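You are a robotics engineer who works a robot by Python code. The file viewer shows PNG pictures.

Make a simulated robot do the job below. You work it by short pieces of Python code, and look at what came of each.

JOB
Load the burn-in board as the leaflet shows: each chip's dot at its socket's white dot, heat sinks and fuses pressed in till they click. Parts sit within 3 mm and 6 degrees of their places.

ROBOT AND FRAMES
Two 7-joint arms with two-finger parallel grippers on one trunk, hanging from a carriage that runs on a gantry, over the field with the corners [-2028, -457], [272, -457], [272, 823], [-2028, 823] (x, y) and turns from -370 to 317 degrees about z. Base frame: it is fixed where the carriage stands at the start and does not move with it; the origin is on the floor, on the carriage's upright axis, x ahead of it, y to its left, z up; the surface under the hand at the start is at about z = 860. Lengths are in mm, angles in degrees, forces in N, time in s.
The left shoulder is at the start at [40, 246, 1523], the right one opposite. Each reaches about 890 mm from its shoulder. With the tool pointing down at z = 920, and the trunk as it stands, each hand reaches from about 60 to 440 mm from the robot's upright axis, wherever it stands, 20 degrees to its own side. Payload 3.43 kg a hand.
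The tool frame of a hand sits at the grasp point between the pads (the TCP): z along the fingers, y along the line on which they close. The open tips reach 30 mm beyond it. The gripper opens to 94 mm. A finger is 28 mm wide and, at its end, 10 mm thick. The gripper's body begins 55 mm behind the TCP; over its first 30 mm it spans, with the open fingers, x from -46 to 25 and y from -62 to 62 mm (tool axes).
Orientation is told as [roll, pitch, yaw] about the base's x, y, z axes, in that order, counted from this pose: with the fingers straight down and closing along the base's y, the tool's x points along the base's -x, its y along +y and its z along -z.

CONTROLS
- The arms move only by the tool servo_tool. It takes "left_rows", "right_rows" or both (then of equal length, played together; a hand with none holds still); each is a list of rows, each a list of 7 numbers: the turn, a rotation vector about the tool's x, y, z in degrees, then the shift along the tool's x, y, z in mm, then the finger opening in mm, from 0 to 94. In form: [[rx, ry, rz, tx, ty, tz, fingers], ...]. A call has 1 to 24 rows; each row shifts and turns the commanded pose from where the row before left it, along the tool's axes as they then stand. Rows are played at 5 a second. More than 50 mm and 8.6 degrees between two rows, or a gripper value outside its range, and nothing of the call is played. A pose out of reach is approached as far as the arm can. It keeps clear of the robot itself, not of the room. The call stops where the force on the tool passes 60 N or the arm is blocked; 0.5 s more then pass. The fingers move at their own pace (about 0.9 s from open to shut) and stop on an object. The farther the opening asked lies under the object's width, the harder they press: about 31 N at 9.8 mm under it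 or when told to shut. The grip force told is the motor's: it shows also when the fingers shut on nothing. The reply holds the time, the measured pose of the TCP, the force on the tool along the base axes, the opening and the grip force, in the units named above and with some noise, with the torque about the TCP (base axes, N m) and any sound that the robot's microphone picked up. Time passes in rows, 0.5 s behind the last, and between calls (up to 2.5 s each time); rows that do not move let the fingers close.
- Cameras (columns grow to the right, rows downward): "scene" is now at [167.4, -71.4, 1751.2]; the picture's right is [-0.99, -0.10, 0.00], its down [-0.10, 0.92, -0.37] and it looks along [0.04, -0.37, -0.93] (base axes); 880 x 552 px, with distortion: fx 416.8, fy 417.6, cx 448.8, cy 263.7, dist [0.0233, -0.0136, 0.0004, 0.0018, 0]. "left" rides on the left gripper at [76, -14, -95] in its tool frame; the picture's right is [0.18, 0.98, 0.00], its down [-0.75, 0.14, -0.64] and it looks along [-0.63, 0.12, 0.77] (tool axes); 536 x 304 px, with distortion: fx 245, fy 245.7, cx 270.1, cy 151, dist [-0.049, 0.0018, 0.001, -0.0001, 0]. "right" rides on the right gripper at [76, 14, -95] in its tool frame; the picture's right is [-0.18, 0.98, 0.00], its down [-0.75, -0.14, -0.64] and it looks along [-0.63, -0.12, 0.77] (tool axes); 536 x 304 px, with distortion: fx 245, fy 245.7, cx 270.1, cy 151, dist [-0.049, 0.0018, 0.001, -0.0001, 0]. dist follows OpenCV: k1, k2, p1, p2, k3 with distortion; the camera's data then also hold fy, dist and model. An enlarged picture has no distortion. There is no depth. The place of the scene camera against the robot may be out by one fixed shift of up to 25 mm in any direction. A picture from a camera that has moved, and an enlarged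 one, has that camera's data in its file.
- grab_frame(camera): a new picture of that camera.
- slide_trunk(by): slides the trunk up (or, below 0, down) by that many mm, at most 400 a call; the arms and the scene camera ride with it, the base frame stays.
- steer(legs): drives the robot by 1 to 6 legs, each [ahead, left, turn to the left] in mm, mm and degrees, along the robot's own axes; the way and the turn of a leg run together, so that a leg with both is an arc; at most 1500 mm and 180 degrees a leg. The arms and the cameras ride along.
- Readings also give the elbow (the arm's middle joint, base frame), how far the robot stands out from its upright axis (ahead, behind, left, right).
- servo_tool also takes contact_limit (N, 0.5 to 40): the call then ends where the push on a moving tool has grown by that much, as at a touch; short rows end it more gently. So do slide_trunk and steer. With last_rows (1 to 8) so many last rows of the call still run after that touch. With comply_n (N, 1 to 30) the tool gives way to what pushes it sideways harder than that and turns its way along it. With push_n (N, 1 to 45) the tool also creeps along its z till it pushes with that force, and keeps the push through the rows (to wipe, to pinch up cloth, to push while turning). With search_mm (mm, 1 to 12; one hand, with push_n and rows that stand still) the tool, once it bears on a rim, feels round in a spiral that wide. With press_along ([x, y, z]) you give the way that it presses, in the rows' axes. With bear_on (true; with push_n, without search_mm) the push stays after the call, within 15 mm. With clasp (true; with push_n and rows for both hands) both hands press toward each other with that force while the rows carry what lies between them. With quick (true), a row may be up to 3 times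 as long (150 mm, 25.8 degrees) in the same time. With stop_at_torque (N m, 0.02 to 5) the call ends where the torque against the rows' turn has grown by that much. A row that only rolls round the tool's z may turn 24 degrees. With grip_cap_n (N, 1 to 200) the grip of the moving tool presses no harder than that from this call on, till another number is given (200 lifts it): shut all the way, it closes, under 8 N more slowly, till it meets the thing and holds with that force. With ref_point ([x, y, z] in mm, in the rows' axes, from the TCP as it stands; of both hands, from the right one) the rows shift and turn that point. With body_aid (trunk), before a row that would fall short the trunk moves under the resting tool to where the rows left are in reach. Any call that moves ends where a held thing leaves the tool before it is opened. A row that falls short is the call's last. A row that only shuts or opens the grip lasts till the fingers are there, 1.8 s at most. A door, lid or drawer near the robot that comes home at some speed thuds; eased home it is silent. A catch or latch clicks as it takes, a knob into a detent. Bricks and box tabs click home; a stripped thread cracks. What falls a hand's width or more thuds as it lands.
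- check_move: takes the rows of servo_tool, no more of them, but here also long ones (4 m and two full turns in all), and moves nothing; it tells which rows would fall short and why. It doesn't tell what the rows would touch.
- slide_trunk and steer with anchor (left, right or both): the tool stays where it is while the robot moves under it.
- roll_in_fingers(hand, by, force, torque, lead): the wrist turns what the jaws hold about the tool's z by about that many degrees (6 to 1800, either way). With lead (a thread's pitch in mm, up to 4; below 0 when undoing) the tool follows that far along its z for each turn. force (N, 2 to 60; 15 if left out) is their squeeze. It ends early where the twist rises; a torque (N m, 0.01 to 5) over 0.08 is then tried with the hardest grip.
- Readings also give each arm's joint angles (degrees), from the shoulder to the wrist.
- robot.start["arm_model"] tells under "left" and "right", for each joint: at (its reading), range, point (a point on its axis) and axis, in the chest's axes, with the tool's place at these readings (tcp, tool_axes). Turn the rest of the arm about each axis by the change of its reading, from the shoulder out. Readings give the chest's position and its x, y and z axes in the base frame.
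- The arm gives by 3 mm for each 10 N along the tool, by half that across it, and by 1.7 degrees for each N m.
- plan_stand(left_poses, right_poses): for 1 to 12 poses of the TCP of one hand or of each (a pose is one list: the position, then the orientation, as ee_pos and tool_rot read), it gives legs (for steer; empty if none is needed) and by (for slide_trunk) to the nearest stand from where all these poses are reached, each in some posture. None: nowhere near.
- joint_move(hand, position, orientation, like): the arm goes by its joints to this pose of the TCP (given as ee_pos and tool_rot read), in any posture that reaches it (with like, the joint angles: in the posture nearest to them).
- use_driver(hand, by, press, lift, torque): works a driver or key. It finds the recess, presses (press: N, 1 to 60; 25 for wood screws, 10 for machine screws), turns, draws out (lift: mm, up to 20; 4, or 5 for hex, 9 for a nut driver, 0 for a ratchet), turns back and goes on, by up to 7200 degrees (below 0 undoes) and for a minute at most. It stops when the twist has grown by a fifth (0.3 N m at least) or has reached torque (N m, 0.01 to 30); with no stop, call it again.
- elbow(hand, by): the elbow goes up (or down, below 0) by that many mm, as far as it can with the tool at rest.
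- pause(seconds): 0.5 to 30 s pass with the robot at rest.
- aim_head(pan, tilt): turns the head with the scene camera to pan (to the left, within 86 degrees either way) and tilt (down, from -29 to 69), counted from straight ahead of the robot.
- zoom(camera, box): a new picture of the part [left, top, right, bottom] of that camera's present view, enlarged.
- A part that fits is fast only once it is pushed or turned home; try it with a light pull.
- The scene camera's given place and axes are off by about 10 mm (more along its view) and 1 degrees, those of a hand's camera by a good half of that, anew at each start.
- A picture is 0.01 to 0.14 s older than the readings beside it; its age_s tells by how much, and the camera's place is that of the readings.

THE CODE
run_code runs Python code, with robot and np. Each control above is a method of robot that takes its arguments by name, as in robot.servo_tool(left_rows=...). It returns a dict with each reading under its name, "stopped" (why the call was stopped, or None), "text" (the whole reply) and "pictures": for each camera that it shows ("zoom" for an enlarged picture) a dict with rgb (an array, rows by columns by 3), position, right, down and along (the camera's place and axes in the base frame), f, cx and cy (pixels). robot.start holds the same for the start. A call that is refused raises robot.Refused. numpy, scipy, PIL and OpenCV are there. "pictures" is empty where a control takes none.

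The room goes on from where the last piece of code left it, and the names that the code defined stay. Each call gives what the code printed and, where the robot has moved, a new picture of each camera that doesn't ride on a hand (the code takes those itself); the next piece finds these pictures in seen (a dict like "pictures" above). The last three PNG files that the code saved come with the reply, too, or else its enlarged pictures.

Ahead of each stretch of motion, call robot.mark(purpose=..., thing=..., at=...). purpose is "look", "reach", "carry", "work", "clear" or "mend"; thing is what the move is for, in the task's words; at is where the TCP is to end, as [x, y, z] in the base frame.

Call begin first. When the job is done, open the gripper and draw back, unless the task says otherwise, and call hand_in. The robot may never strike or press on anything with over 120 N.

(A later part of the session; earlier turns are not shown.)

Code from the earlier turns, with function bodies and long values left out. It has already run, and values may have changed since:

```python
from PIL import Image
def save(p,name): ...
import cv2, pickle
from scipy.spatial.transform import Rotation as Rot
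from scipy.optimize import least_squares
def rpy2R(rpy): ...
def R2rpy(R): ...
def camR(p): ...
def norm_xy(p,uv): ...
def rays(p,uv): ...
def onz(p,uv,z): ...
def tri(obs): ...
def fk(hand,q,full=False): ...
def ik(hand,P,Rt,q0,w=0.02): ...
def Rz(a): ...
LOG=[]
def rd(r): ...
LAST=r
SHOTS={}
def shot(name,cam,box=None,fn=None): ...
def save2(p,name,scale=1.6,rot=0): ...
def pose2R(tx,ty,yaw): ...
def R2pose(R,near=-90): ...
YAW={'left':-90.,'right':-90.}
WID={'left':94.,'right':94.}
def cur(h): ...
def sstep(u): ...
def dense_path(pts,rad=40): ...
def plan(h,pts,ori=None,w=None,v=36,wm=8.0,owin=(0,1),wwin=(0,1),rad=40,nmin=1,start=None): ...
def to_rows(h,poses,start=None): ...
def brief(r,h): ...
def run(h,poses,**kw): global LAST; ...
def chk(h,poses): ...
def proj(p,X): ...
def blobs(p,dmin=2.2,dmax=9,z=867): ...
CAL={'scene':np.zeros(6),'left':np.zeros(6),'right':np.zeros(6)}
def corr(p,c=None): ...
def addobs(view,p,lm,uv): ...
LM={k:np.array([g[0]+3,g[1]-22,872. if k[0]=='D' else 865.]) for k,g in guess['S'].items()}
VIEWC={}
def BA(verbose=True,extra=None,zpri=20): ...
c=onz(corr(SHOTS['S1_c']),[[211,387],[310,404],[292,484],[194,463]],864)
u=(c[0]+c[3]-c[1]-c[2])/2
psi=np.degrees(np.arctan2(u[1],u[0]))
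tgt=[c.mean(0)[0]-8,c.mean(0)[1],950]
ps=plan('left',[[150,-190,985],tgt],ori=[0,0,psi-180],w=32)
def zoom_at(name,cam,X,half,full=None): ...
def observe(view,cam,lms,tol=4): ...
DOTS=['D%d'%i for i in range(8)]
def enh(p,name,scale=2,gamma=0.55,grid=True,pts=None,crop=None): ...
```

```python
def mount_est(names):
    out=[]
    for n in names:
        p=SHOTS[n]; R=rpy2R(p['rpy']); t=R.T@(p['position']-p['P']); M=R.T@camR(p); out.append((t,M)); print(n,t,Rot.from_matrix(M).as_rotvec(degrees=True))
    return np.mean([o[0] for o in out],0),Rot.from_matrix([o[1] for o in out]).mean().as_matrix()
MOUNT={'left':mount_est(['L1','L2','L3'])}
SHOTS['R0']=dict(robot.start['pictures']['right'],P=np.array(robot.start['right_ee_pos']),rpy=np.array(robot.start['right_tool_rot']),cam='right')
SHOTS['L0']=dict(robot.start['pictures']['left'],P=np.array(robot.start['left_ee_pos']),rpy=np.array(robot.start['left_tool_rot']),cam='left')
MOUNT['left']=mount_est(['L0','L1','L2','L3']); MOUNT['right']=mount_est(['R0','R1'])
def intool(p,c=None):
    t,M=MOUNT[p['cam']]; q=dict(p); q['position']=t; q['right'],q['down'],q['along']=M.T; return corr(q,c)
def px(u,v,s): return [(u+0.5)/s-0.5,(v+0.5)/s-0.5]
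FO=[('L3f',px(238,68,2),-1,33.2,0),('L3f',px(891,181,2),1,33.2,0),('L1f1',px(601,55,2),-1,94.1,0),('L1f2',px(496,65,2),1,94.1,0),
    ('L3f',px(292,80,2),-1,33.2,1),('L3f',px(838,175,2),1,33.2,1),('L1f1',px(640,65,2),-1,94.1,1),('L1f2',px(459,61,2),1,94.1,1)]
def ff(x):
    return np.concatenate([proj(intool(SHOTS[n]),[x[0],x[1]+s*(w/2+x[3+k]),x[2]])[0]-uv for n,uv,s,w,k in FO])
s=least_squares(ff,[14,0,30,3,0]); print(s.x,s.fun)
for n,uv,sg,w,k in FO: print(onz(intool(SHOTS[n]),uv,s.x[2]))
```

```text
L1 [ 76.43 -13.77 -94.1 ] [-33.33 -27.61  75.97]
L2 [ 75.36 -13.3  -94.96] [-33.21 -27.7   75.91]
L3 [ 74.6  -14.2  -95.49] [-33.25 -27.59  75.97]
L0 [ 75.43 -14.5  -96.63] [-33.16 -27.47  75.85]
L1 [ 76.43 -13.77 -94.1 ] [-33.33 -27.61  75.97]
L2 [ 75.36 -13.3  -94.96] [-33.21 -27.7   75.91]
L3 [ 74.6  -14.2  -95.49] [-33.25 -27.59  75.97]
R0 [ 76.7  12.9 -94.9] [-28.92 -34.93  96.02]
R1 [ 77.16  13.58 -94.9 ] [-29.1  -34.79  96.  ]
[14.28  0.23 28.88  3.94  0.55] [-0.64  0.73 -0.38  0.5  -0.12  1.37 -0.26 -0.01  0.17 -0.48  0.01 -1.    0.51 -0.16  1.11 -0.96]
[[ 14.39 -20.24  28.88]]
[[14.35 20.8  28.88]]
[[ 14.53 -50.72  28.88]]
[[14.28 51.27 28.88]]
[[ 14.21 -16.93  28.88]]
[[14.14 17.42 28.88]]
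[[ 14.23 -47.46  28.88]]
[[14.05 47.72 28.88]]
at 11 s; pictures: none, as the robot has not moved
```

```python
MOUNT['left']=(np.array([76.,-14,-95]),MOUNT['left'][1]); MOUNT['right']=(np.array([76.,14,-95]),MOUNT['right'][1])
FOBS={'left':[(SHOTS[n],uv,s,w,k) for n,uv,s,w,k in FO],'right':[]}
TIP=np.array([13.8,29.3]); 
def extra(C,X):
    r=[]
    for h in ('left','right'):
        if not FOBS[h]: continue
        # linear solve for the corner's x,z and pad offsets, then weak priors on them
        A=[];b=[]
        for p,uv,s,w,k in FOBS[h]:
            q=intool(p,C[h]); d=rays(q,uv)[0]; M=np.eye(3)-np.outer(d,d)
            J=np.zeros((3,4)); J[0,0]=1; J[2,1]=1; J[1,2+k]=s
            A.append(M@J/0.15); b.append(M@(q['position']-[0,s*w/2,0])/0.15)
        A.append(np.eye(4)[:2]/0.5); b.append(TIP/0.5)
        A=np.vstack(A); b=np.concatenate(b); x=np.linalg.lstsq(A,b,rcond=None)[0]; r.append(A@x-b)
    return np.concatenate(r)
BA(extra=extra)
def vcorr(name):
    p=SHOTS[name]; v=name[:2] if name[:2] in VIEWC else None
    return corr(p,CAL[p['cam']]+(VIEWC[v] if v else 0))
def rect(p,C,R,hw,hh,res=0.1,gamma=1):
    xs=np.arange(-hw,hw+res/2,res); ys=np.arange(-hh,hh+res/2,res); X,Y=np.meshgrid(xs,ys)
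    P=np.array(C)+X[...,None]*R[:,0]-Y[...,None]*R[:,1]
    uv=proj(p,P.reshape(-1,3)).reshape(*X.shape,2).astype(np.float32)
    im=cv2.remap(p['rgb'],uv[...,0],uv[...,1],cv2.INTER_CUBIC)
    return (255*(im/255.)**gamma).astype(np.uint8)
def T(name,u,v,s=1.8): return (vcorr(name),px(u,v,s))
# socket 0 in L2b and L3s0
print('outer top +x,-y',tri([T('L2b',767,474),T('L3s0',795,201)]))
print('outer top -x,-y',tri([T('L2b',594,447),T('L3s0',637,446)]))
print('outer top +x,+y',tri([T('L2b',865,263),T('L3s0',428,205)]))
print('pin +x,-y',tri([T('L2b',732,412),T('L3s0',643,257)]))
print('pin -x,-y',tri([T('L2b',653,398),T('L3s0',573,368)]))
print('pin +x,+y',tri([T('L2b',786,294),T('L3s0',446,258)]))
c=onz(vcorr('L3_Ch'),[px(*a,1.8) for a in [(443,182),(667,232),(591,544),(385,500)]],LM['Ch'][2]-0.2); print(c,np.linalg.norm(c-np.roll(c,1,0),axis=1))
```

```text
scene [  0.05  -0.94  -0.09  12.73 -21.24  -4.62] +- [0.49 0.46 0.17 7.05 7.19 3.85]
left [-0.   -0.34 -0.21  0.19 -0.69  4.31] +- [0.1  0.15 0.07 0.41 0.54 0.6 ]
right [ 0.23  0.38 -0.04  1.24 -0.99 -1.92] +- [0.58 0.49 0.56 4.53 4.09 4.48]
Ca [ 466.3  -375.91  862.66] +- [1.44 0.86 1.37] ['S', 'L2']
Cb [ 395.72 -471.03  866.59] +- [1.13 1.01 1.3 ] ['S', 'L2']
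Cc [ 339.17 -487.27  870.42] +- [0.92 0.99 1.24] ['S', 'L2']
Cd [ 281.04 -418.92  868.9 ] +- [0.59 0.67 1.1 ] ['S', 'L1', 'L2']
Ce [ 406.64 -281.49  865.  ] +- [ 8.58  1.12 20.  ] ['S']
Cf [ 406.82 -168.51  865.  ] +- [ 8.61  1.65 20.  ] ['S']
Cg [ 315.46 -163.14  865.  ] +- [ 6.54  1.72 20.  ] ['S']
Ch [ 190.66 -160.05  863.48] +- [0.37 0.25 1.25] ['S', 'L3']
D0 [ 181.5  -334.67  876.13] +- [0.29 0.37 0.88] ['L2', 'S', 'L3']
D1 [ 109.41 -334.62  876.16] +- [0.35 0.37 0.88] ['L2', 'S', 'L3']
D2 [  37.34 -334.7   876.13] +- [0.53 0.42 0.88] ['S', 'L3']
D3 [ -34.69 -334.73  876.13] +- [0.78 0.49 0.88] ['R1', 'L2', 'S']
D4 [ 138.42 -208.45  876.14] +- [0.34 0.28 0.88] ['S']
D5 [  66.27 -208.48  876.14] +- [0.39 0.35 0.88] ['S']
D6 [  -5.89 -208.59  876.14] +- [0.57 0.47 0.88] ['S']
D7 [ -77.92 -208.67  876.14] +- [0.86 0.6  0.88] ['S']
rms 0.21323538131646133 worst [('S', 'D2', np.float64(0.5)), ('L3', 'D2', np.float64(0.5)), ('S', 'D3', np.float64(0.4)), ('L2', 'D0', np.float64(0.4)), ('L2', 'D3', np.float64(0.3))]
view corr max [0.   0.01 0.01 0.05 0.04 0.08]
outer top +x,-y (array([ 173.57, -326.36,  885.4 ]), [np.float64(0.07600008334484608), np.float64(0.07600008334499407)])
outer top -x,-y (array([ 146.52, -327.1 ,  885.13]), [np.float64(0.1985108972306063), np.float64(0.19851089723065427)])
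outer top +x,+y (array([ 173.18, -292.4 ,  885.01]), [np.float64(0.16089374161962447), np.float64(0.16089374161956643)])
pin +x,-y (array([ 166.02, -319.27,  881.46]), [np.float64(0.033666132018015674), np.float64(0.033666132018025444)])
pin -x,-y (array([ 153.61, -319.3 ,  881.36]), [np.float64(0.023717605367824225), np.float64(0.02371760536787752)])
pin +x,+y (array([ 166.01, -300.01,  881.44]), [np.float64(0.019993418570842497), np.float64(0.01999341857096642)])
[[ 194.54 -157.48  863.28]
 [ 190.96 -173.8   863.28]
 [ 167.08 -168.55  863.28]
 [ 170.8  -152.24  863.28]] [24.3  16.71 24.45 16.73]
at 11 s; pictures: none, as the robot has not moved
```

```python
SOCK={}
def upd_sock():
    for i in range(8):
        j=i%4; m=(LM['D%d'%j]+LM['D%d'%(j+4)])/2
        SOCK[i]=np.array([m[0],m[1]+(-38.1 if i<4 else 38.1),885.4])
upd_sock(); print(SOCK)
def gridim(im,res,step=5):
    im=im.copy(); H,W=im.shape[:2]; cx,cy=(W-1)/2,(H-1)/2
    for k in range(-12,13):
        x=int(round(cx+k*step/res)); y=int(round(cy+k*step/res))
        if 0<=x<W: im[::6,x]=(255,0,0) if k else (0,255,255)
        if 0<=y<H: im[y,::6]=(255,0,0) if k else (0,255,255)
    return im
I3=np.eye(3)
ims=[gridim(rect(vcorr(n),SOCK[i],I3,16,20,0.07),0.07) for n,i in (('L2a',2),('L3s4',4),('S3s5',5))]
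Image.fromarray(np.hstack(ims)).save('z1.png')
ims=[gridim(rect(vcorr(n),SOCK[i]-[0,0,4.2],I3,16,20,0.07),0.07) for n,i in (('L2a',2),('L3s4',4),('S3s5',5))]
Image.fromarray(np.hstack(ims)).save('z2.png')
```

```text
{0: array([ 159.96, -309.66,  885.4 ]), 1: array([  87.84, -309.65,  885.4 ]), 2: array([  15.73, -309.75,  885.4 ]), 3: array([ -56.3, -309.8,  885.4]), 4: array([ 159.96, -233.46,  885.4 ]), 5: array([  87.84, -233.45,  885.4 ]), 6: array([  15.73, -233.55,  885.4 ]), 7: array([ -56.3, -233.6,  885.4])}
at 11 s; pictures: z1.png, z2.png
```

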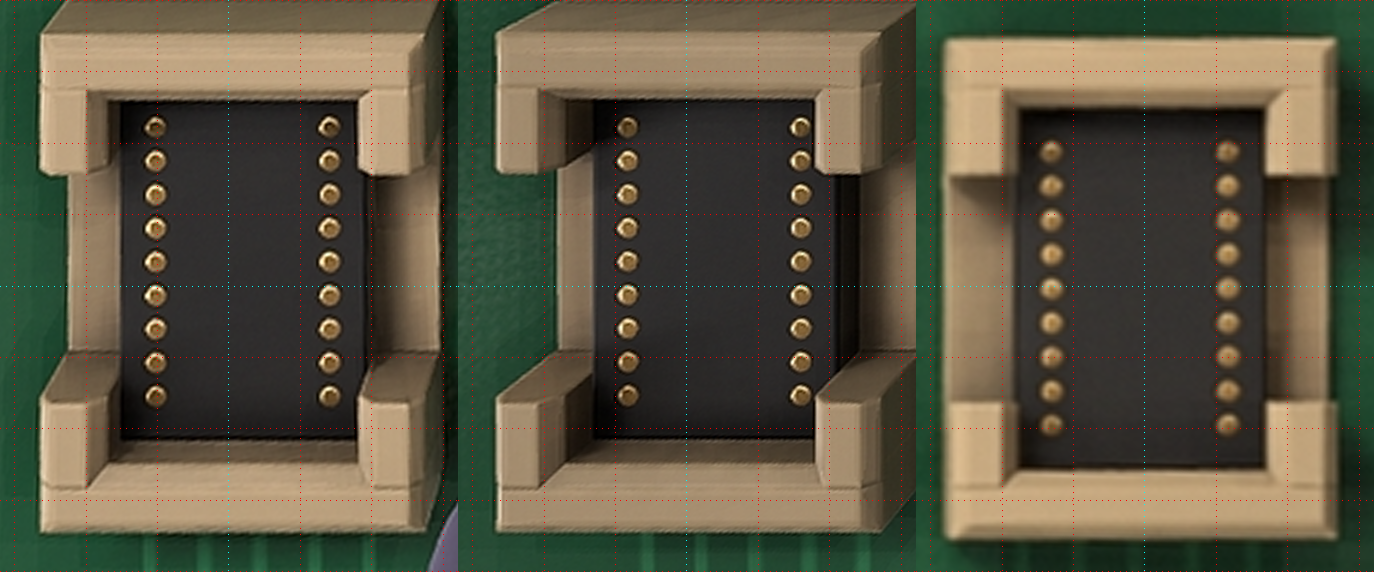

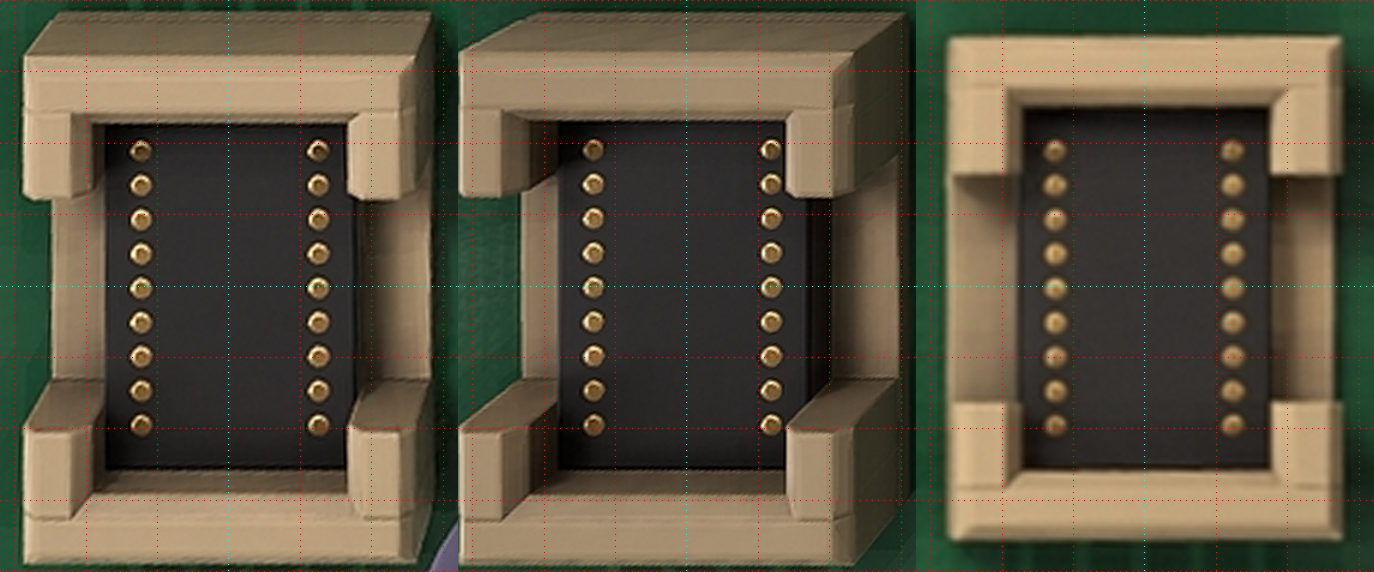

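```python
CW,CL,CT=16.72,24.38,3.3
cc=c.mean(0); u=(c[0]+c[1]-c[2]-c[3])/2; u/=np.linalg.norm(u); Rch=np.array([np.cross(u,[0,0,1]),u,[0,0,1]]).T
RES=0.12
tm=rect(vcorr('L3_Ch'),cc,Rch,7.68,11.52,RES); TEM=tm.astype(np.float32).mean(2); TEM-=np.median(TEM)
yy,xx=np.mgrid[:TEM.shape[0],:TEM.shape[1]]; DOTM=(yy<TEM.shape[0]*0.28)
TB=[np.float32(np.clip(TEM,0,None)*DOTM),np.float32(np.clip(TEM,0,None)*~DOTM),np.ones_like(TEM),np.float32(xx/100),np.float32(yy/100)]
GX=(xx-(TEM.shape[1]-1)/2)*RES; GY=-(yy-(TEM.shape[0]-1)/2)*RES
wd=np.clip(TB[0]-40,0,None); DOT=np.array([(wd*GX).sum()/wd.sum(),(wd*GY).sum()/wd.sum(),0]); print('dot',DOT)
def chipR(x): return Rot.from_rotvec(np.radians([x[3],x[4],0])).as_matrix()@Rz(x[5]-90)
def fit_chip(views,x0,sigs=(0.9,0.45,0.2),prior=None,masks=None,verbose=True):
    x=np.array(x0,float); G=[v['rgb'].astype(np.float32).mean(2) for v in views]
    for sg in sigs:
        k=sg/RES; bl=lambda a: cv2.GaussianBlur(a,(0,0),k)
        Ms=[np.ones_like(TEM) if masks is None or masks[i] is None else np.float32(masks[i]) for i in range(len(views))]
        st=2 if sg<0.4 else 3
        Qs=[np.linalg.qr(np.array([bl(b*m)[::st,::st].ravel() for b in TB]).T.astype(float))[0] for m in Ms]
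        Gb=[cv2.GaussianBlur(g,(0,0),0.7) for g in G]
        def f(d):
            y=x+d; R=chipR(y); P=(y[:3]+GX[...,None]*R[:,0]+GY[...,None]*R[:,1]).reshape(-1,3); out=[]
            for v,g,Q,m in zip(views,Gb,Qs,Ms):
                uv=proj(v,P); 
                from scipy.ndimage import map_coordinates
                im=map_coordinates(g,[uv[:,1],uv[:,0]],order=1,mode='nearest').reshape(TEM.shape).astype(np.float32)
                a=bl(im*m)[::st,::st].ravel().astype(float); e=a-Q@(Q.T@a)
                out.append(e/(np.linalg.norm(a-Q[:,2:]@(Q[:,2:].T@a)*0-bl(m*np.float32(np.median(im)))[::st,::st].ravel())+1e-6)*(10 if v['cam']!='scene' else 6))
            if prior is not None: out.append((y-prior[0])/prior[1]*0.03)
            return np.concatenate(out)
        def jac(d):
            h=np.array([.03,.03,.1,.3,.3,.15]); f0=f(d); return np.array([(f(d+np.eye(6)[i]*h[i])-f0)/h[i] for i in range(6)]).T
        s=least_squares(f,np.zeros(6),jac=jac,x_scale=[1,1,2,6,6,5],max_nfev=12); x=x+s.x
    n=len(Qs[0]); e=[np.linalg.norm(s.fun[i*n:(i+1)*n])/(10 if v['cam']!='scene' else 6) for i,v in enumerate(views)]
    if verbose: print('chip',x,'err',np.round(e,2))
    return x,e
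def chip_edges(x):
    R=chipR(x); cs=np.array([[-1,1],[1,1],[1,-1],[-1,-1],[-1,1]])*[CW/2,CL/2]
    top=x[:3]+cs@R[:,:2].T
    return [top,top-CT*R[:,2],[x[:3]+R@DOT]]
def chip_init(lm,psi):
    x=np.r_[0,0,0,0,0,psi]; x[:3]=LM[lm]-chipR(x)@DOT; return x
CH={}
CH['Ch'],_=fit_chip([vcorr('L3_Ch'),vcorr('S1_c')],chip_init('Ch',-12))
fit_chip([vcorr('L3_Ch')],chip_init('Ch',-12))
for lm,psi,vs in (('Ca',27,['S2a','L2_e']),('Cb',-92,['S2a','L2_d']),('Cc',-135,['S2a','L2_d']),('Cd',-90,['S2a','L2_d','L1_a'])):
    CH[lm],_=fit_chip([vcorr(v) for v in vs],chip_init(lm,psi))
for lm,psi in (('Ce',175),('Cf',90),('Cg',-132)):
    x0=chip_init(lm,psi); CH[lm],_=fit_chip([vcorr('S2b')],x0,prior=(x0,np.array([9,9,1,30,30,30])))
enh(vcorr('S2a'),'z1.png',1.3,pts=sum([chip_edges(CH[k]) for k in ('Ca','Cb','Cc','Cd')],[]))
enh(vcorr('L2_d'),'z2.png',2,pts=sum([chip_edges(CH[k]) for k in ('Cb','Cc','Cd')],[]))
enh(vcorr('L3_Ch'),'z3.png',2,pts=chip_edges(CH['Ch']))
```

```text
dot [-5.01  8.85  0.  ]
chip [ 180.9  -163.03  863.43    0.03   -0.33  -12.44] err [0.04 0.13]
chip [ 180.43 -163.    862.11   -0.31    1.13  -12.34] err [0.04]
chip [ 460.71 -384.44  862.48    0.4    -0.83   27.13] err [0.17 0.14]
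chip [ 390.86 -462.15  866.43   -0.58   -0.56  -90.94] err [0.17 0.21]
chip [ 343.6  -478.14  870.01   -1.28   -0.23 -144.71] err [0.18 0.23]
chip [ 276.76 -410.09  866.3    -0.79  -29.56  -90.13] err [0.17 0.13 0.18]
chip [ 412.79 -276.35  869.09   -4.35    9.86  179.31] err [0.44]
chip [ 410.9  -177.09  869.91   -1.01   -1.94   96.85] err [0.18]
chip [ 317.55 -154.8   867.92  -19.31   -1.12 -142.64] err [0.18]
at 11 s; pictures: z1.png, z2.png, z3.png
```

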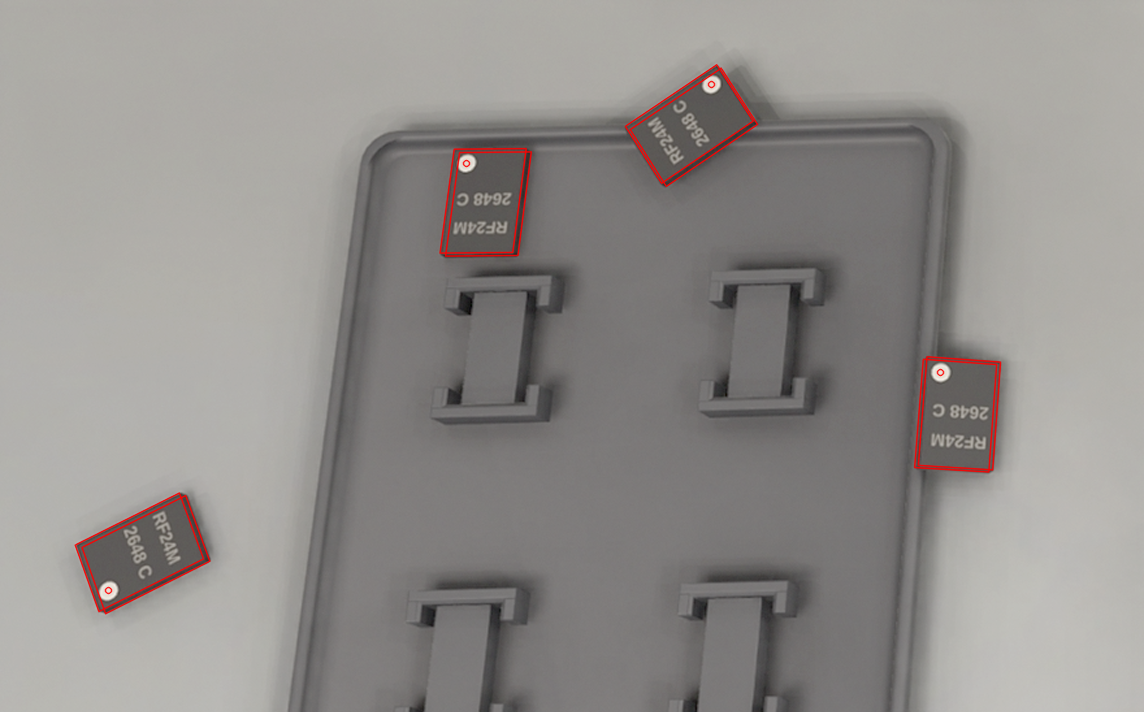

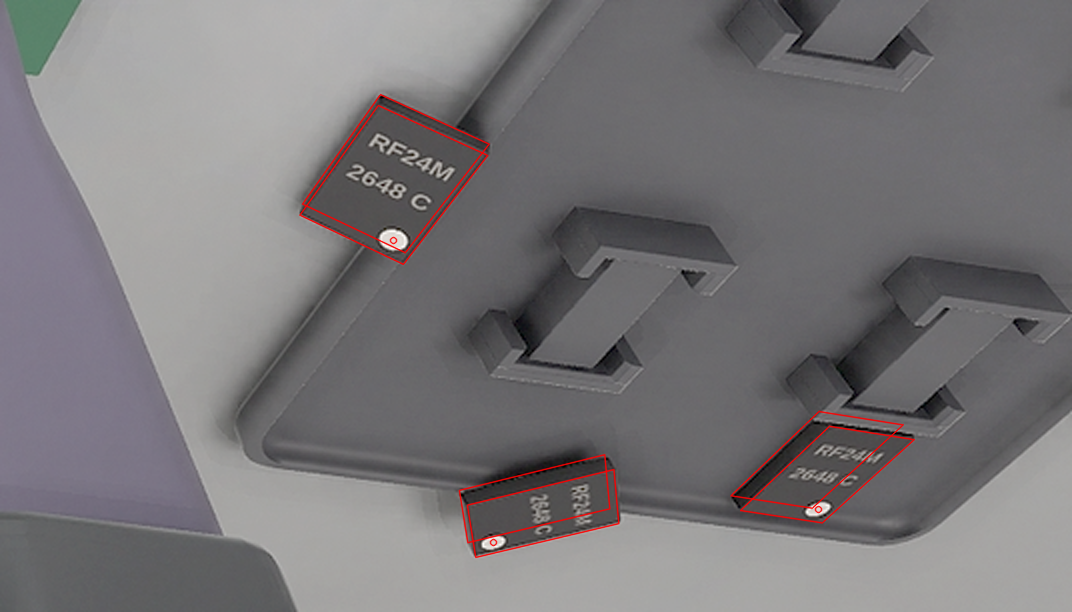

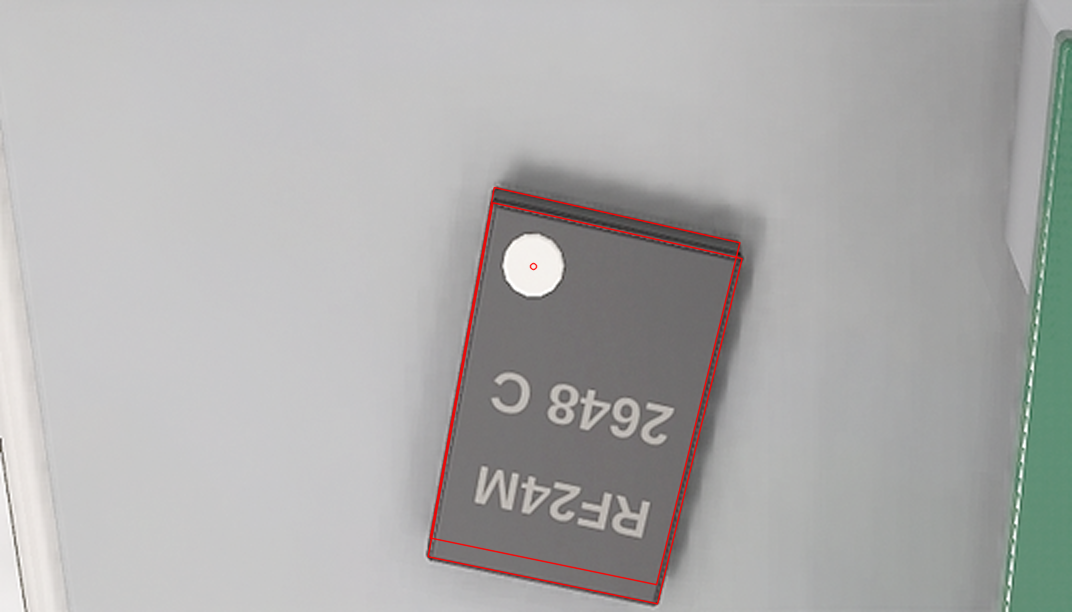

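```python
CT=3.2
print(onz(vcorr('S1_c'),[[190,313],[500,306],[870,296]],876))
print(onz(vcorr('L3_Ch'),[px(958,32,1.8),px(905,540,1.8)],876))
def tcp_cam(h,p=None):
    p=p or shot('_t',h); t,M=MOUNT[h]; R=camR(p)@M.T; return np.array(p['position'])-R@t,R
P,R=tcp_cam('left'); print(P,R2pose(R,-190),cur('left')[0],cur('left')[2])
# finger outline in the tool frame (side profile) from the picture
q=intool(SHOTS['L3f'])
for uv in [(238,68),(185,58),(135,68),(108,105),(78,200),(58,288),(0,290),(292,80),(296,130),(297,358),(250,315)]:
    d=rays(q,px(*uv,2))[0]; X=q['position']+d*(13.5-q['position'][0])/d[0]; print(uv,X, 'out',-X[1]-16.6)
```

```text
[[ 194.53 -191.41  876.  ]
 [ 118.51 -191.24  876.  ]
 [  27.87 -191.41  876.  ]]
[[ 207.09 -191.47  876.  ]
 [ 172.8  -191.47  876.  ]]
[ 169.77 -163.03  951.29] [  -0.09    0.22 -191.04] [ 171.1 -163.5  950.8] [  -0.06    0.22 -191.  ]
(238, 68) [ 13.5  -20.6   30.84] out 3.998131672544943
(185, 58) [ 13.5  -23.86  30.94] out 7.264053273605889
(135, 68) [ 13.5  -26.56  28.5 ] out 9.964346644734945
(108, 105) [ 13.5  -27.38  23.3 ] out 10.782530220122794
(78, 200) [ 13.5  -27.27  12.04] out 10.666944759346265
(58, 288) [ 13.5  -26.8    3.03] out 10.198738036882908
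(0, 290) [ 13.5  -29.53   1.98] out 12.931197168104454
(292, 80) [ 13.5  -17.23  30.5 ] out 0.6341299354705576
(296, 130) [ 13.5  -16.43  24.19] out -0.16717764828815262
(297, 358) [ 13.5  -14.27   0.13] out -2.329823398447969
(250, 315) [ 13.5 -17.    3.4] out 0.4010011498712771
at 11 s; pictures: none, as the robot has not moved
```

```python
TRUE={}
def sync(h):
    P,R=tcp_cam(h); TRUE[h]=(P,R); return P,R
def cur(h):
    P,R=TRUE[h]; return P,R,R2pose(R,YAW[h])
def run(h,poses,**kw):
    global LAST
    for i in range(0,len(poses),24):
        ch=poses[i:i+24]
        r=robot.servo_tool(**{h+'_rows':to_rows(h,ch)},**kw); LAST=r; sync(h); LOG.append(dict(rd(r),hand=h,true=TRUE[h],tgt=ch[-1]))
        YAW[h]=R2pose(TRUE[h][1],ch[-1][1][2])[2]; WID[h]=ch[-1][2]
        if r['stopped']: break
    brief(r,h); P,R,o=cur(h); print('   true',P,o,'err',P-ch[-1][0],o-ch[-1][1]); return r
sync('left'); sync('right')
x=CH['Ch']; tgt=np.array([x[0],x[1],896.])
robot.mark(purpose='reach',thing='chip',at=[float(x[0]),float(x[1]),891.])
r=run('left',plan('left',[tgt+[0,0,18],tgt],ori=[0,0,x[5]-180],w=24,v=16,owin=(0,.7),wwin=(0,.5)))
observe('L4','left',DOTS+['Ch'])
p=zoom_at('L4c','left',x[:3],34)
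fit_chip([vcorr('L4c')],x); fit_chip([vcorr('L4c'),vcorr('S1_c')],x)
enh(vcorr('L4c'),'z1.png',2,pts=chip_edges(x)); save(SHOTS['L4'],'l.png')
```

```text
t=12.9 left pos=[182.6, -163.9, 893.8] rot=[-0.1, 0.1, 167.3] F=[0.6, 0.3, 0.1] M=[-0.01, -0.02, -0.03] w=23.9 g=0.0 q=[-25, 25, -36, 106, -11, -72, -48] stop=None {"left joints allow a turn about the tool's z of": [240.0, -140.0]}
   true [ 182.56 -163.19  892.74] [   0.18   -0.05 -192.6 ] err [ 1.66 -0.16 -3.26] [ 0.18 -0.05 -0.16]
L4 []
chip [ 185.17 -162.89  877.47   58.87  -23.97  -42.61] err [0.1]
chip [ 179.5  -163.67  871.33   21.11  -16.38  -10.56] err [0.18 0.18]
at 13 s; pictures: scene, z1.png, l.png
```

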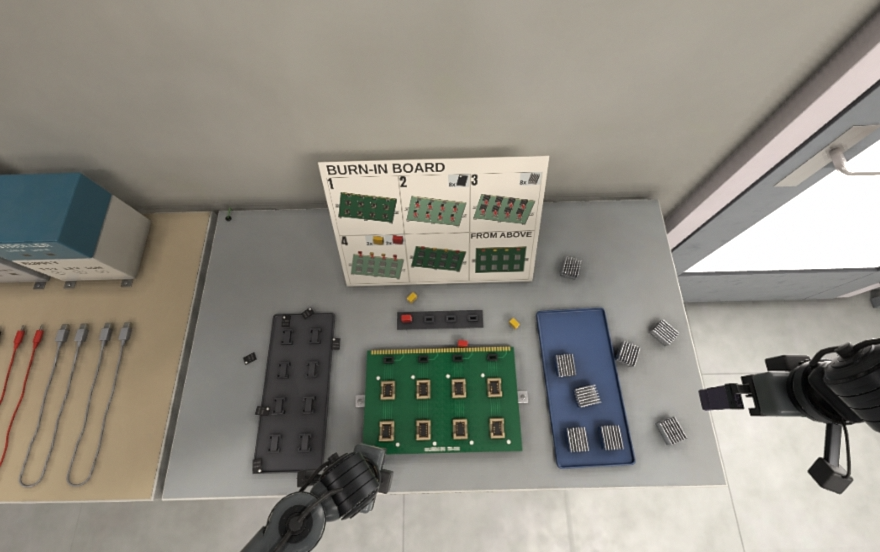

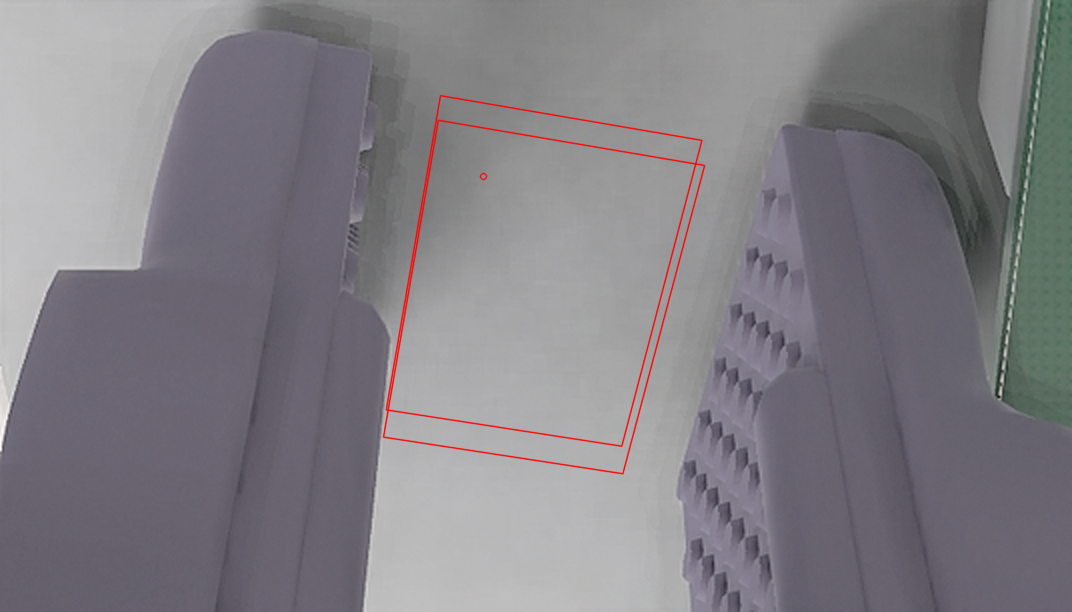

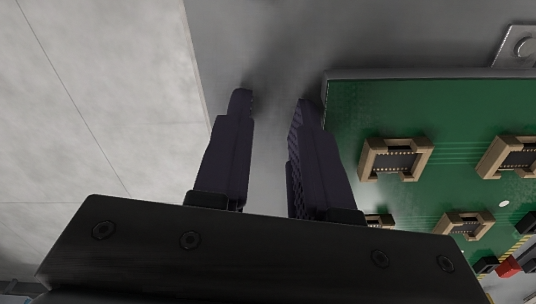

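```python
print(r['text'])
save2(shot('S4a','scene',[300,420,460,520]),'z1.png',1.2)
enh(shot('L4b','left',[130,0,400,153]),'z2.png',2)
enh(shot('L4d','left',[180,120,340,215]),'z3.png',2)
```

```text
time: 12.9
left_ee_pos: [182.6, -163.9, 893.8]
left_tool_rot: [-0.1, 0.1, 167.3]
left_ft_force: [0.6, 0.3, 0.1]
left_moment: [-0.01, -0.02, -0.03]
left_width: 23.9
left_finger_force: 0.0
left_joint angles: [-25.1, 24.7, -35.6, 106.4, -11.2, -71.7, -48.1]
left_elbow: [416.6, 71.9, 1224.5]
right_ee_pos: [-387.2, -266.1, 1143.4]
right_tool_rot: [0.0, 0.0, -91.8]
right_ft_force: [0.8, -0.2, -0.8]
right_moment: [-0.02, 0.03, 0.06]
right_width: 93.9
right_finger_force: 0.2
right_joint angles: [-33.0, 98.2, 3.7, 126.6, -61.8, -11.3, 126.4]
right_elbow: [-541.6, -65.0, 1545.5]
left joints allow a turn about the tool's z of: [240.0, -140.0]
trunk travel left (down, up): [-676.0, 105.0]
robot x, y, heading: [44.0, 11.3, -91.5]
stands out: [356.0, 148.0, 450.0, 657.0]
chest position: [43.8, 10.8, 1522.8]
chest axes: [[-0.0293, -0.9996, 0.0], [0.9996, -0.0293, 0.0], [0.0, 0.0, 1.0]]
head pan, tilt: [-0.1, 68.8]
at 13 s; pictures: z1.png, z2.png, z3.png
```

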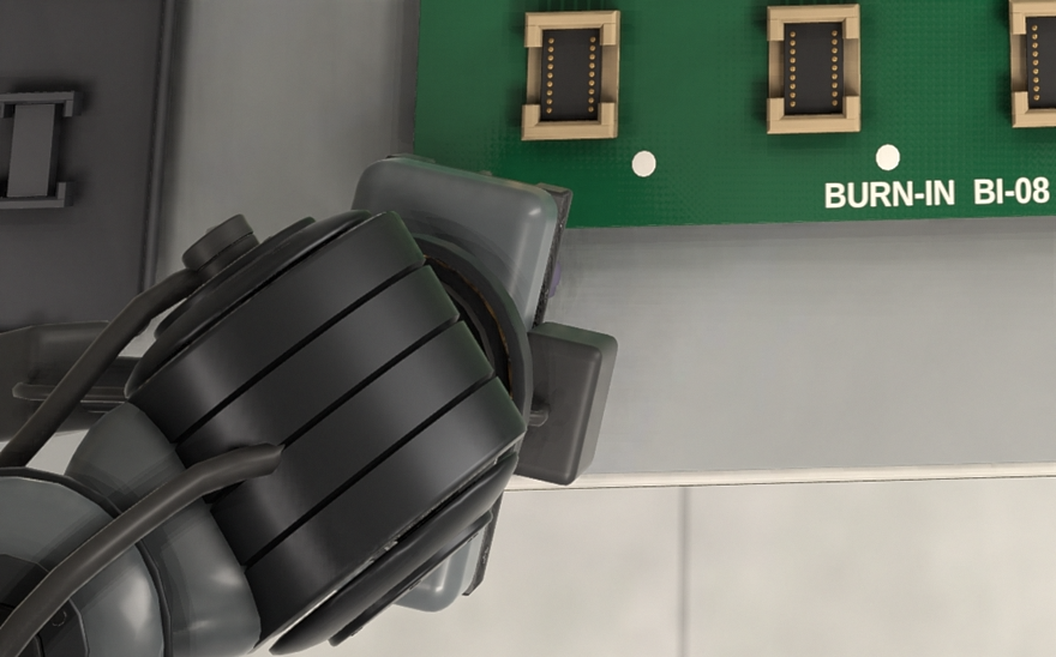

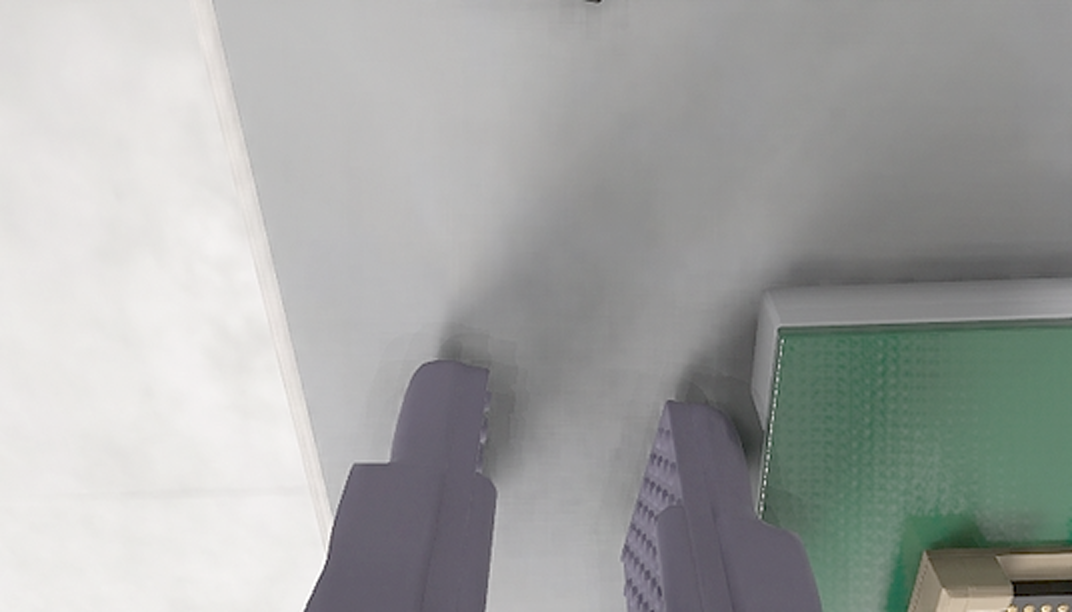

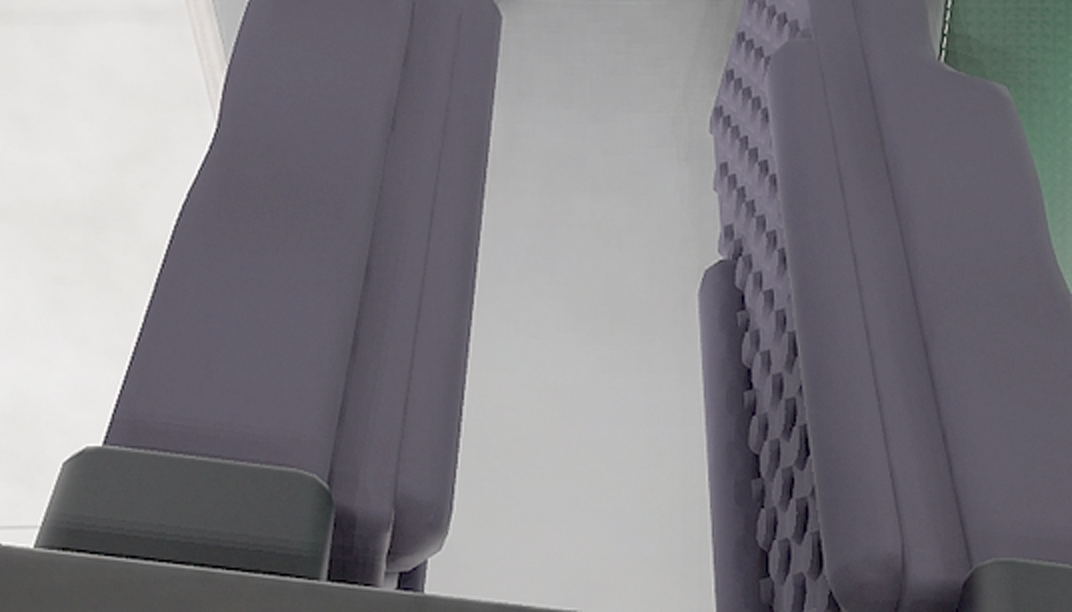

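```python
p=shot('L4e','left',[240,0,320,45]); enh(p,'z1.png',2)
print(onz(vcorr('L4b'),px(594,1,2),861))
a=shot('S4','scene')['rgb'].astype(int); b=SHOTS['S3']['rgb'].astype(int)
d=np.clip(np.abs(a-b).max(2)*3,0,255).astype(np.uint8); Image.fromarray(d).resize((1320,828)).save('z2.png')
print(proj(vcorr('S4'),[[250,-175,863]]))
```

```text
[[ 241.8  -168.81  861.  ]]
[[340.84 464.52]]
at 13 s; pictures: z1.png, z2.png
```

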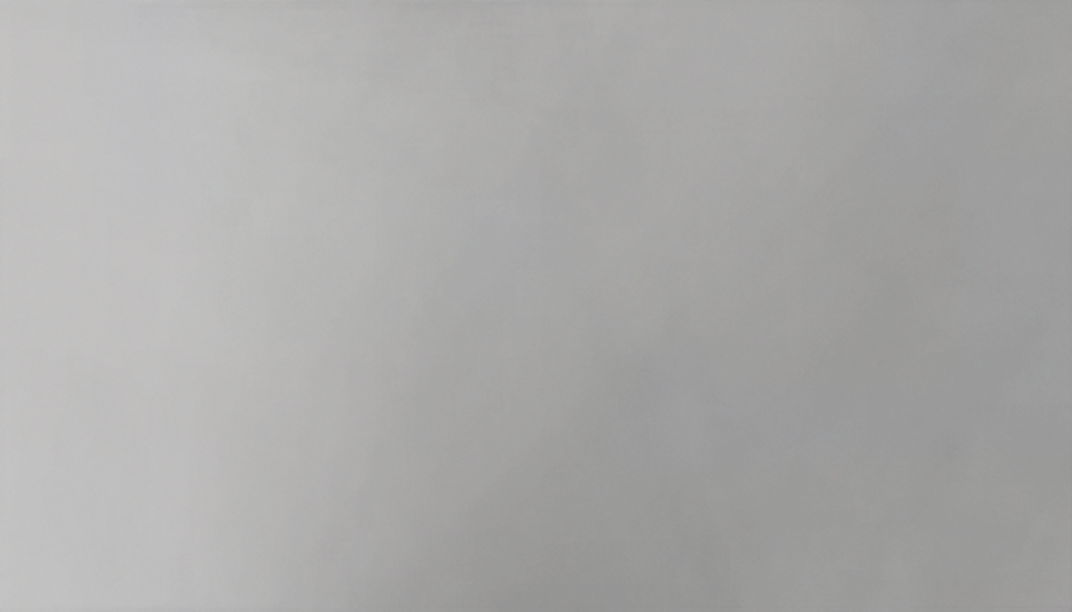

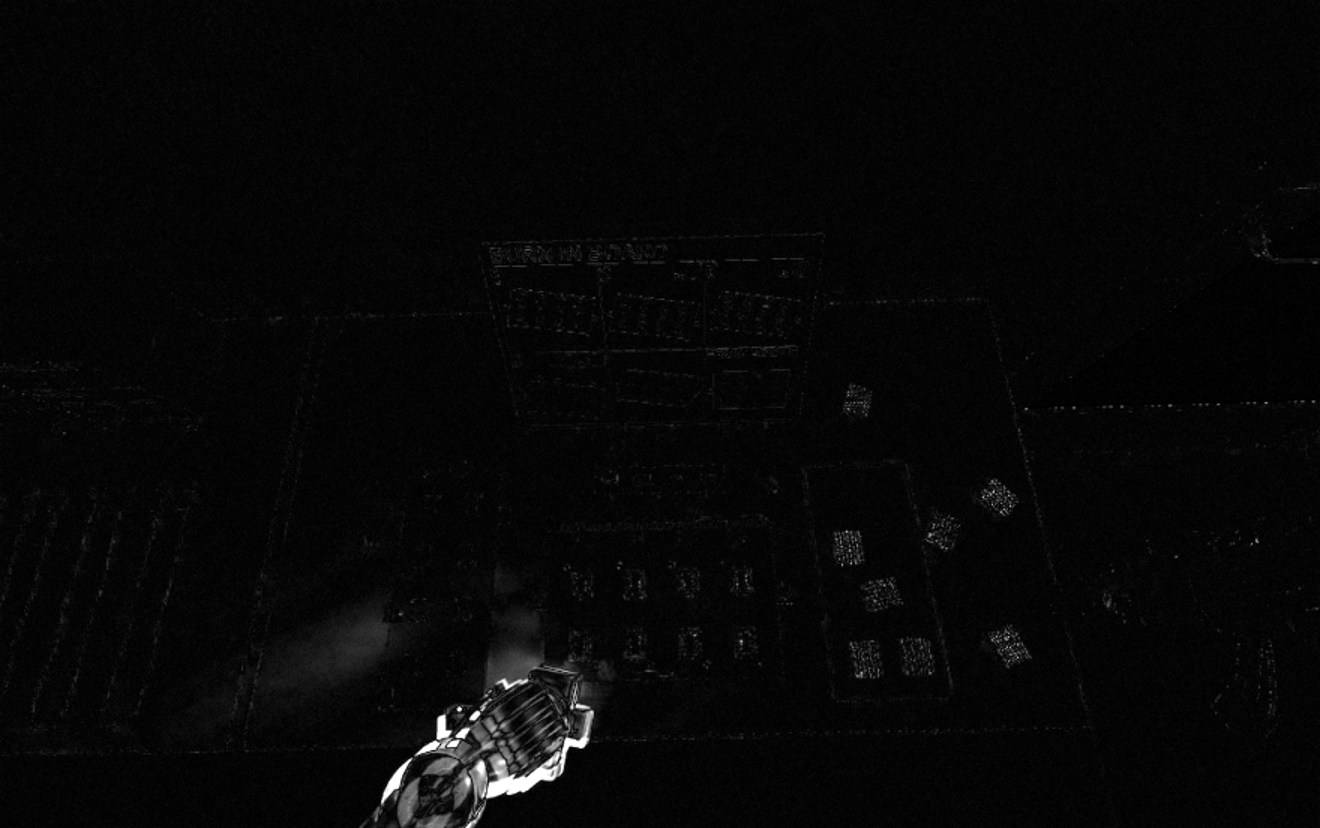

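```python
robot.mark(purpose='mend',thing='chip',at=[245,-168,940])
P,R,o=cur('left')
r=run('left',plan('left',[P+[0,3,42],[245,-166,940]],w=30,v=25,wwin=(.5,1)))
save(shot('L5','left'),'l.png')
```

```text
t=14.7 left pos=[242.7, -167.0, 942.5] rot=[-0.1, 0.3, 167.2] F=[0.0, -0.2, -0.6] M=[-0.02, 0.0, 0.02] w=32.8 g=0.1 q=[-38, 19, -14, 118, -25, -76, -54] stop=None {"left joints allow a turn about the tool's z of": [200.0, -160.0]}
   true [ 243.9  -166.97  943.57] [   0.05   -0.25 -192.85] err [-1.1  -0.97  3.57] [-0.13 -0.2  -0.25]
at 15 s; pictures: scene, l.png
```

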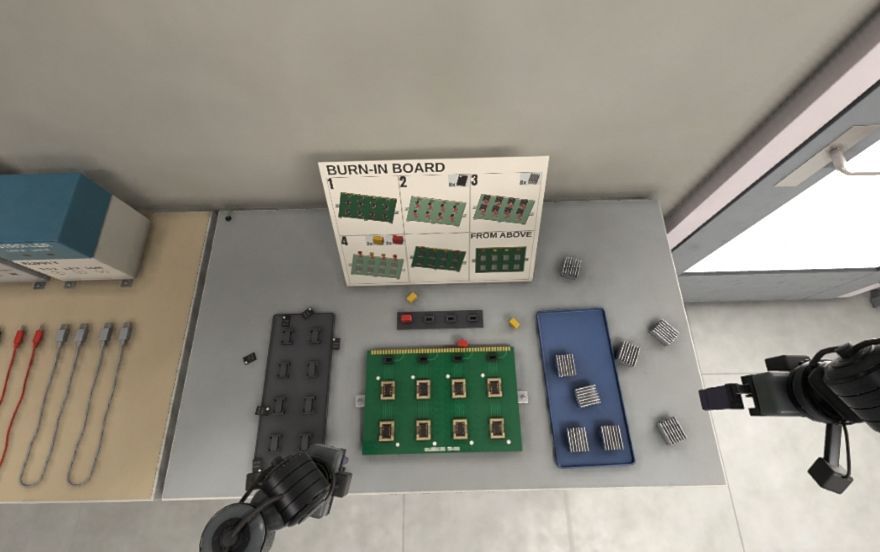

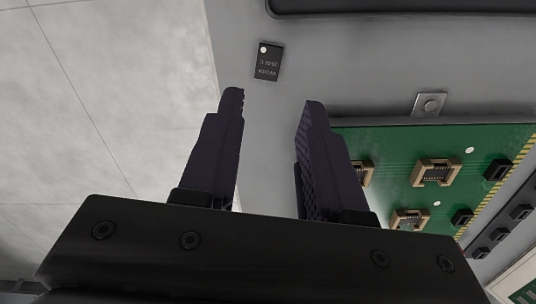

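```python
def plan(h,pts,ori=None,w=None,v=36,wm=8.0,owin=(0,1),wat=0.0,rad=40,start=None,tail=(0.55,0.25,0.08),hold=0,w0=None):
    P,R,o=cur(h) if start is None else start
    D,L=dense_path([P]+list(pts),rad); u=np.linspace(0,1,len(D))
    o1=o if ori is None else np.array(ori,float)
    fo=np.clip((u-owin[0])/(owin[1]-owin[0]),0,1); fo=0.6*fo+0.4*sstep(fo)
    O=o+(o1-o)*fo[:,None]
    w0=WID[h] if w0 is None else w0; w1=w0 if w is None else w
    c=np.r_[0,np.cumsum(np.maximum(np.linalg.norm(np.diff(D,axis=0),axis=1)/v,np.linalg.norm(np.diff(O,axis=0),axis=1)/wm)+1e-9)]
    T=c[-1]; head=[0.5] if T>2 else []
    st=np.array(head+[1.]*max(0,int(np.ceil(T-sum(tail)-sum(head))))+list(tail))
    if len(st)==0: st=np.ones(1)
    cs=np.cumsum(st)/st.sum()*T; poses=[]
    for x in cs:
        Pn=np.array([np.interp(x,c,D[:,k]) for k in range(3)]); On=np.array([np.interp(x,c,O[:,k]) for k in range(3)])
        poses.append((Pn,On,float(w1 if np.interp(x,c,u)>=wat-1e-9 else w0)))
    return poses+[poses[-1]]*hold
observe('L5','left',DOTS)
x0=CH['Ch'].copy(); X=onz(vcorr('L5'),[268,62],863.3)[0]; x0[:3]=X
zoom_at('L5c','left',X,34)
x,_=fit_chip([vcorr('L5c')],x0,prior=(x0,np.array([9,9,.02,.1,.1,30]))); CH['Ch']=x
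enh(vcorr('L5c'),'z1.png',2,pts=chip_edges(x))
tgt=np.array([x[0],x[1],897.])
robot.mark(purpose='reach',thing='chip',at=[float(x[0]),float(x[1]),891.])
ps=plan('left',[tgt+[0,0,18],tgt],ori=[0,0,x[5]-180],w=26,v=16,owin=(0,.7)); print([np.round(p[0][2],1) for p in ps])
r=run('left',ps)
shot('L6','left',fn='l.png'); zoom_at('L6c','left',x[:3],34)
fit_chip([vcorr('L6c')],x,prior=(x,np.array([9,9,.02,.1,.1,30])))
enh(vcorr('L6c'),'z2.png',2,pts=chip_edges(x))
```

```text
L5 [('D0', np.float64(1.4)), ('D1', np.float64(1.34))]
chip [ 256.23 -165.24  863.27   -0.07   -0.08  -12.48] err [0.05]
[np.float64(937.0), np.float64(923.6), np.float64(909.6), np.float64(901.8), np.float64(898.2), np.float64(897.0)]
t=16.1 left pos=[257.0, -164.7, 896.6] rot=[-0.1, -0.2, 167.9] F=[-0.7, -0.3, 0.0] M=[0.04, 0.0, -0.01] w=25.8 g=0.1 q=[-35, 22, -16, 109, -21, -68, -55] stop=None {"left joints allow a turn about the tool's z of": [220.0, -110.0]}
   true [ 256.72 -163.12  896.4 ] [   0.15    0.14 -192.31] err [ 0.49  2.12 -0.6 ] [0.15 0.14 0.17]
chip [ 255.42 -163.25  863.13    0.35   -0.44  -12.78] err [0.17]
at 16 s; pictures: scene, z1.png, l.png, z2.png
```

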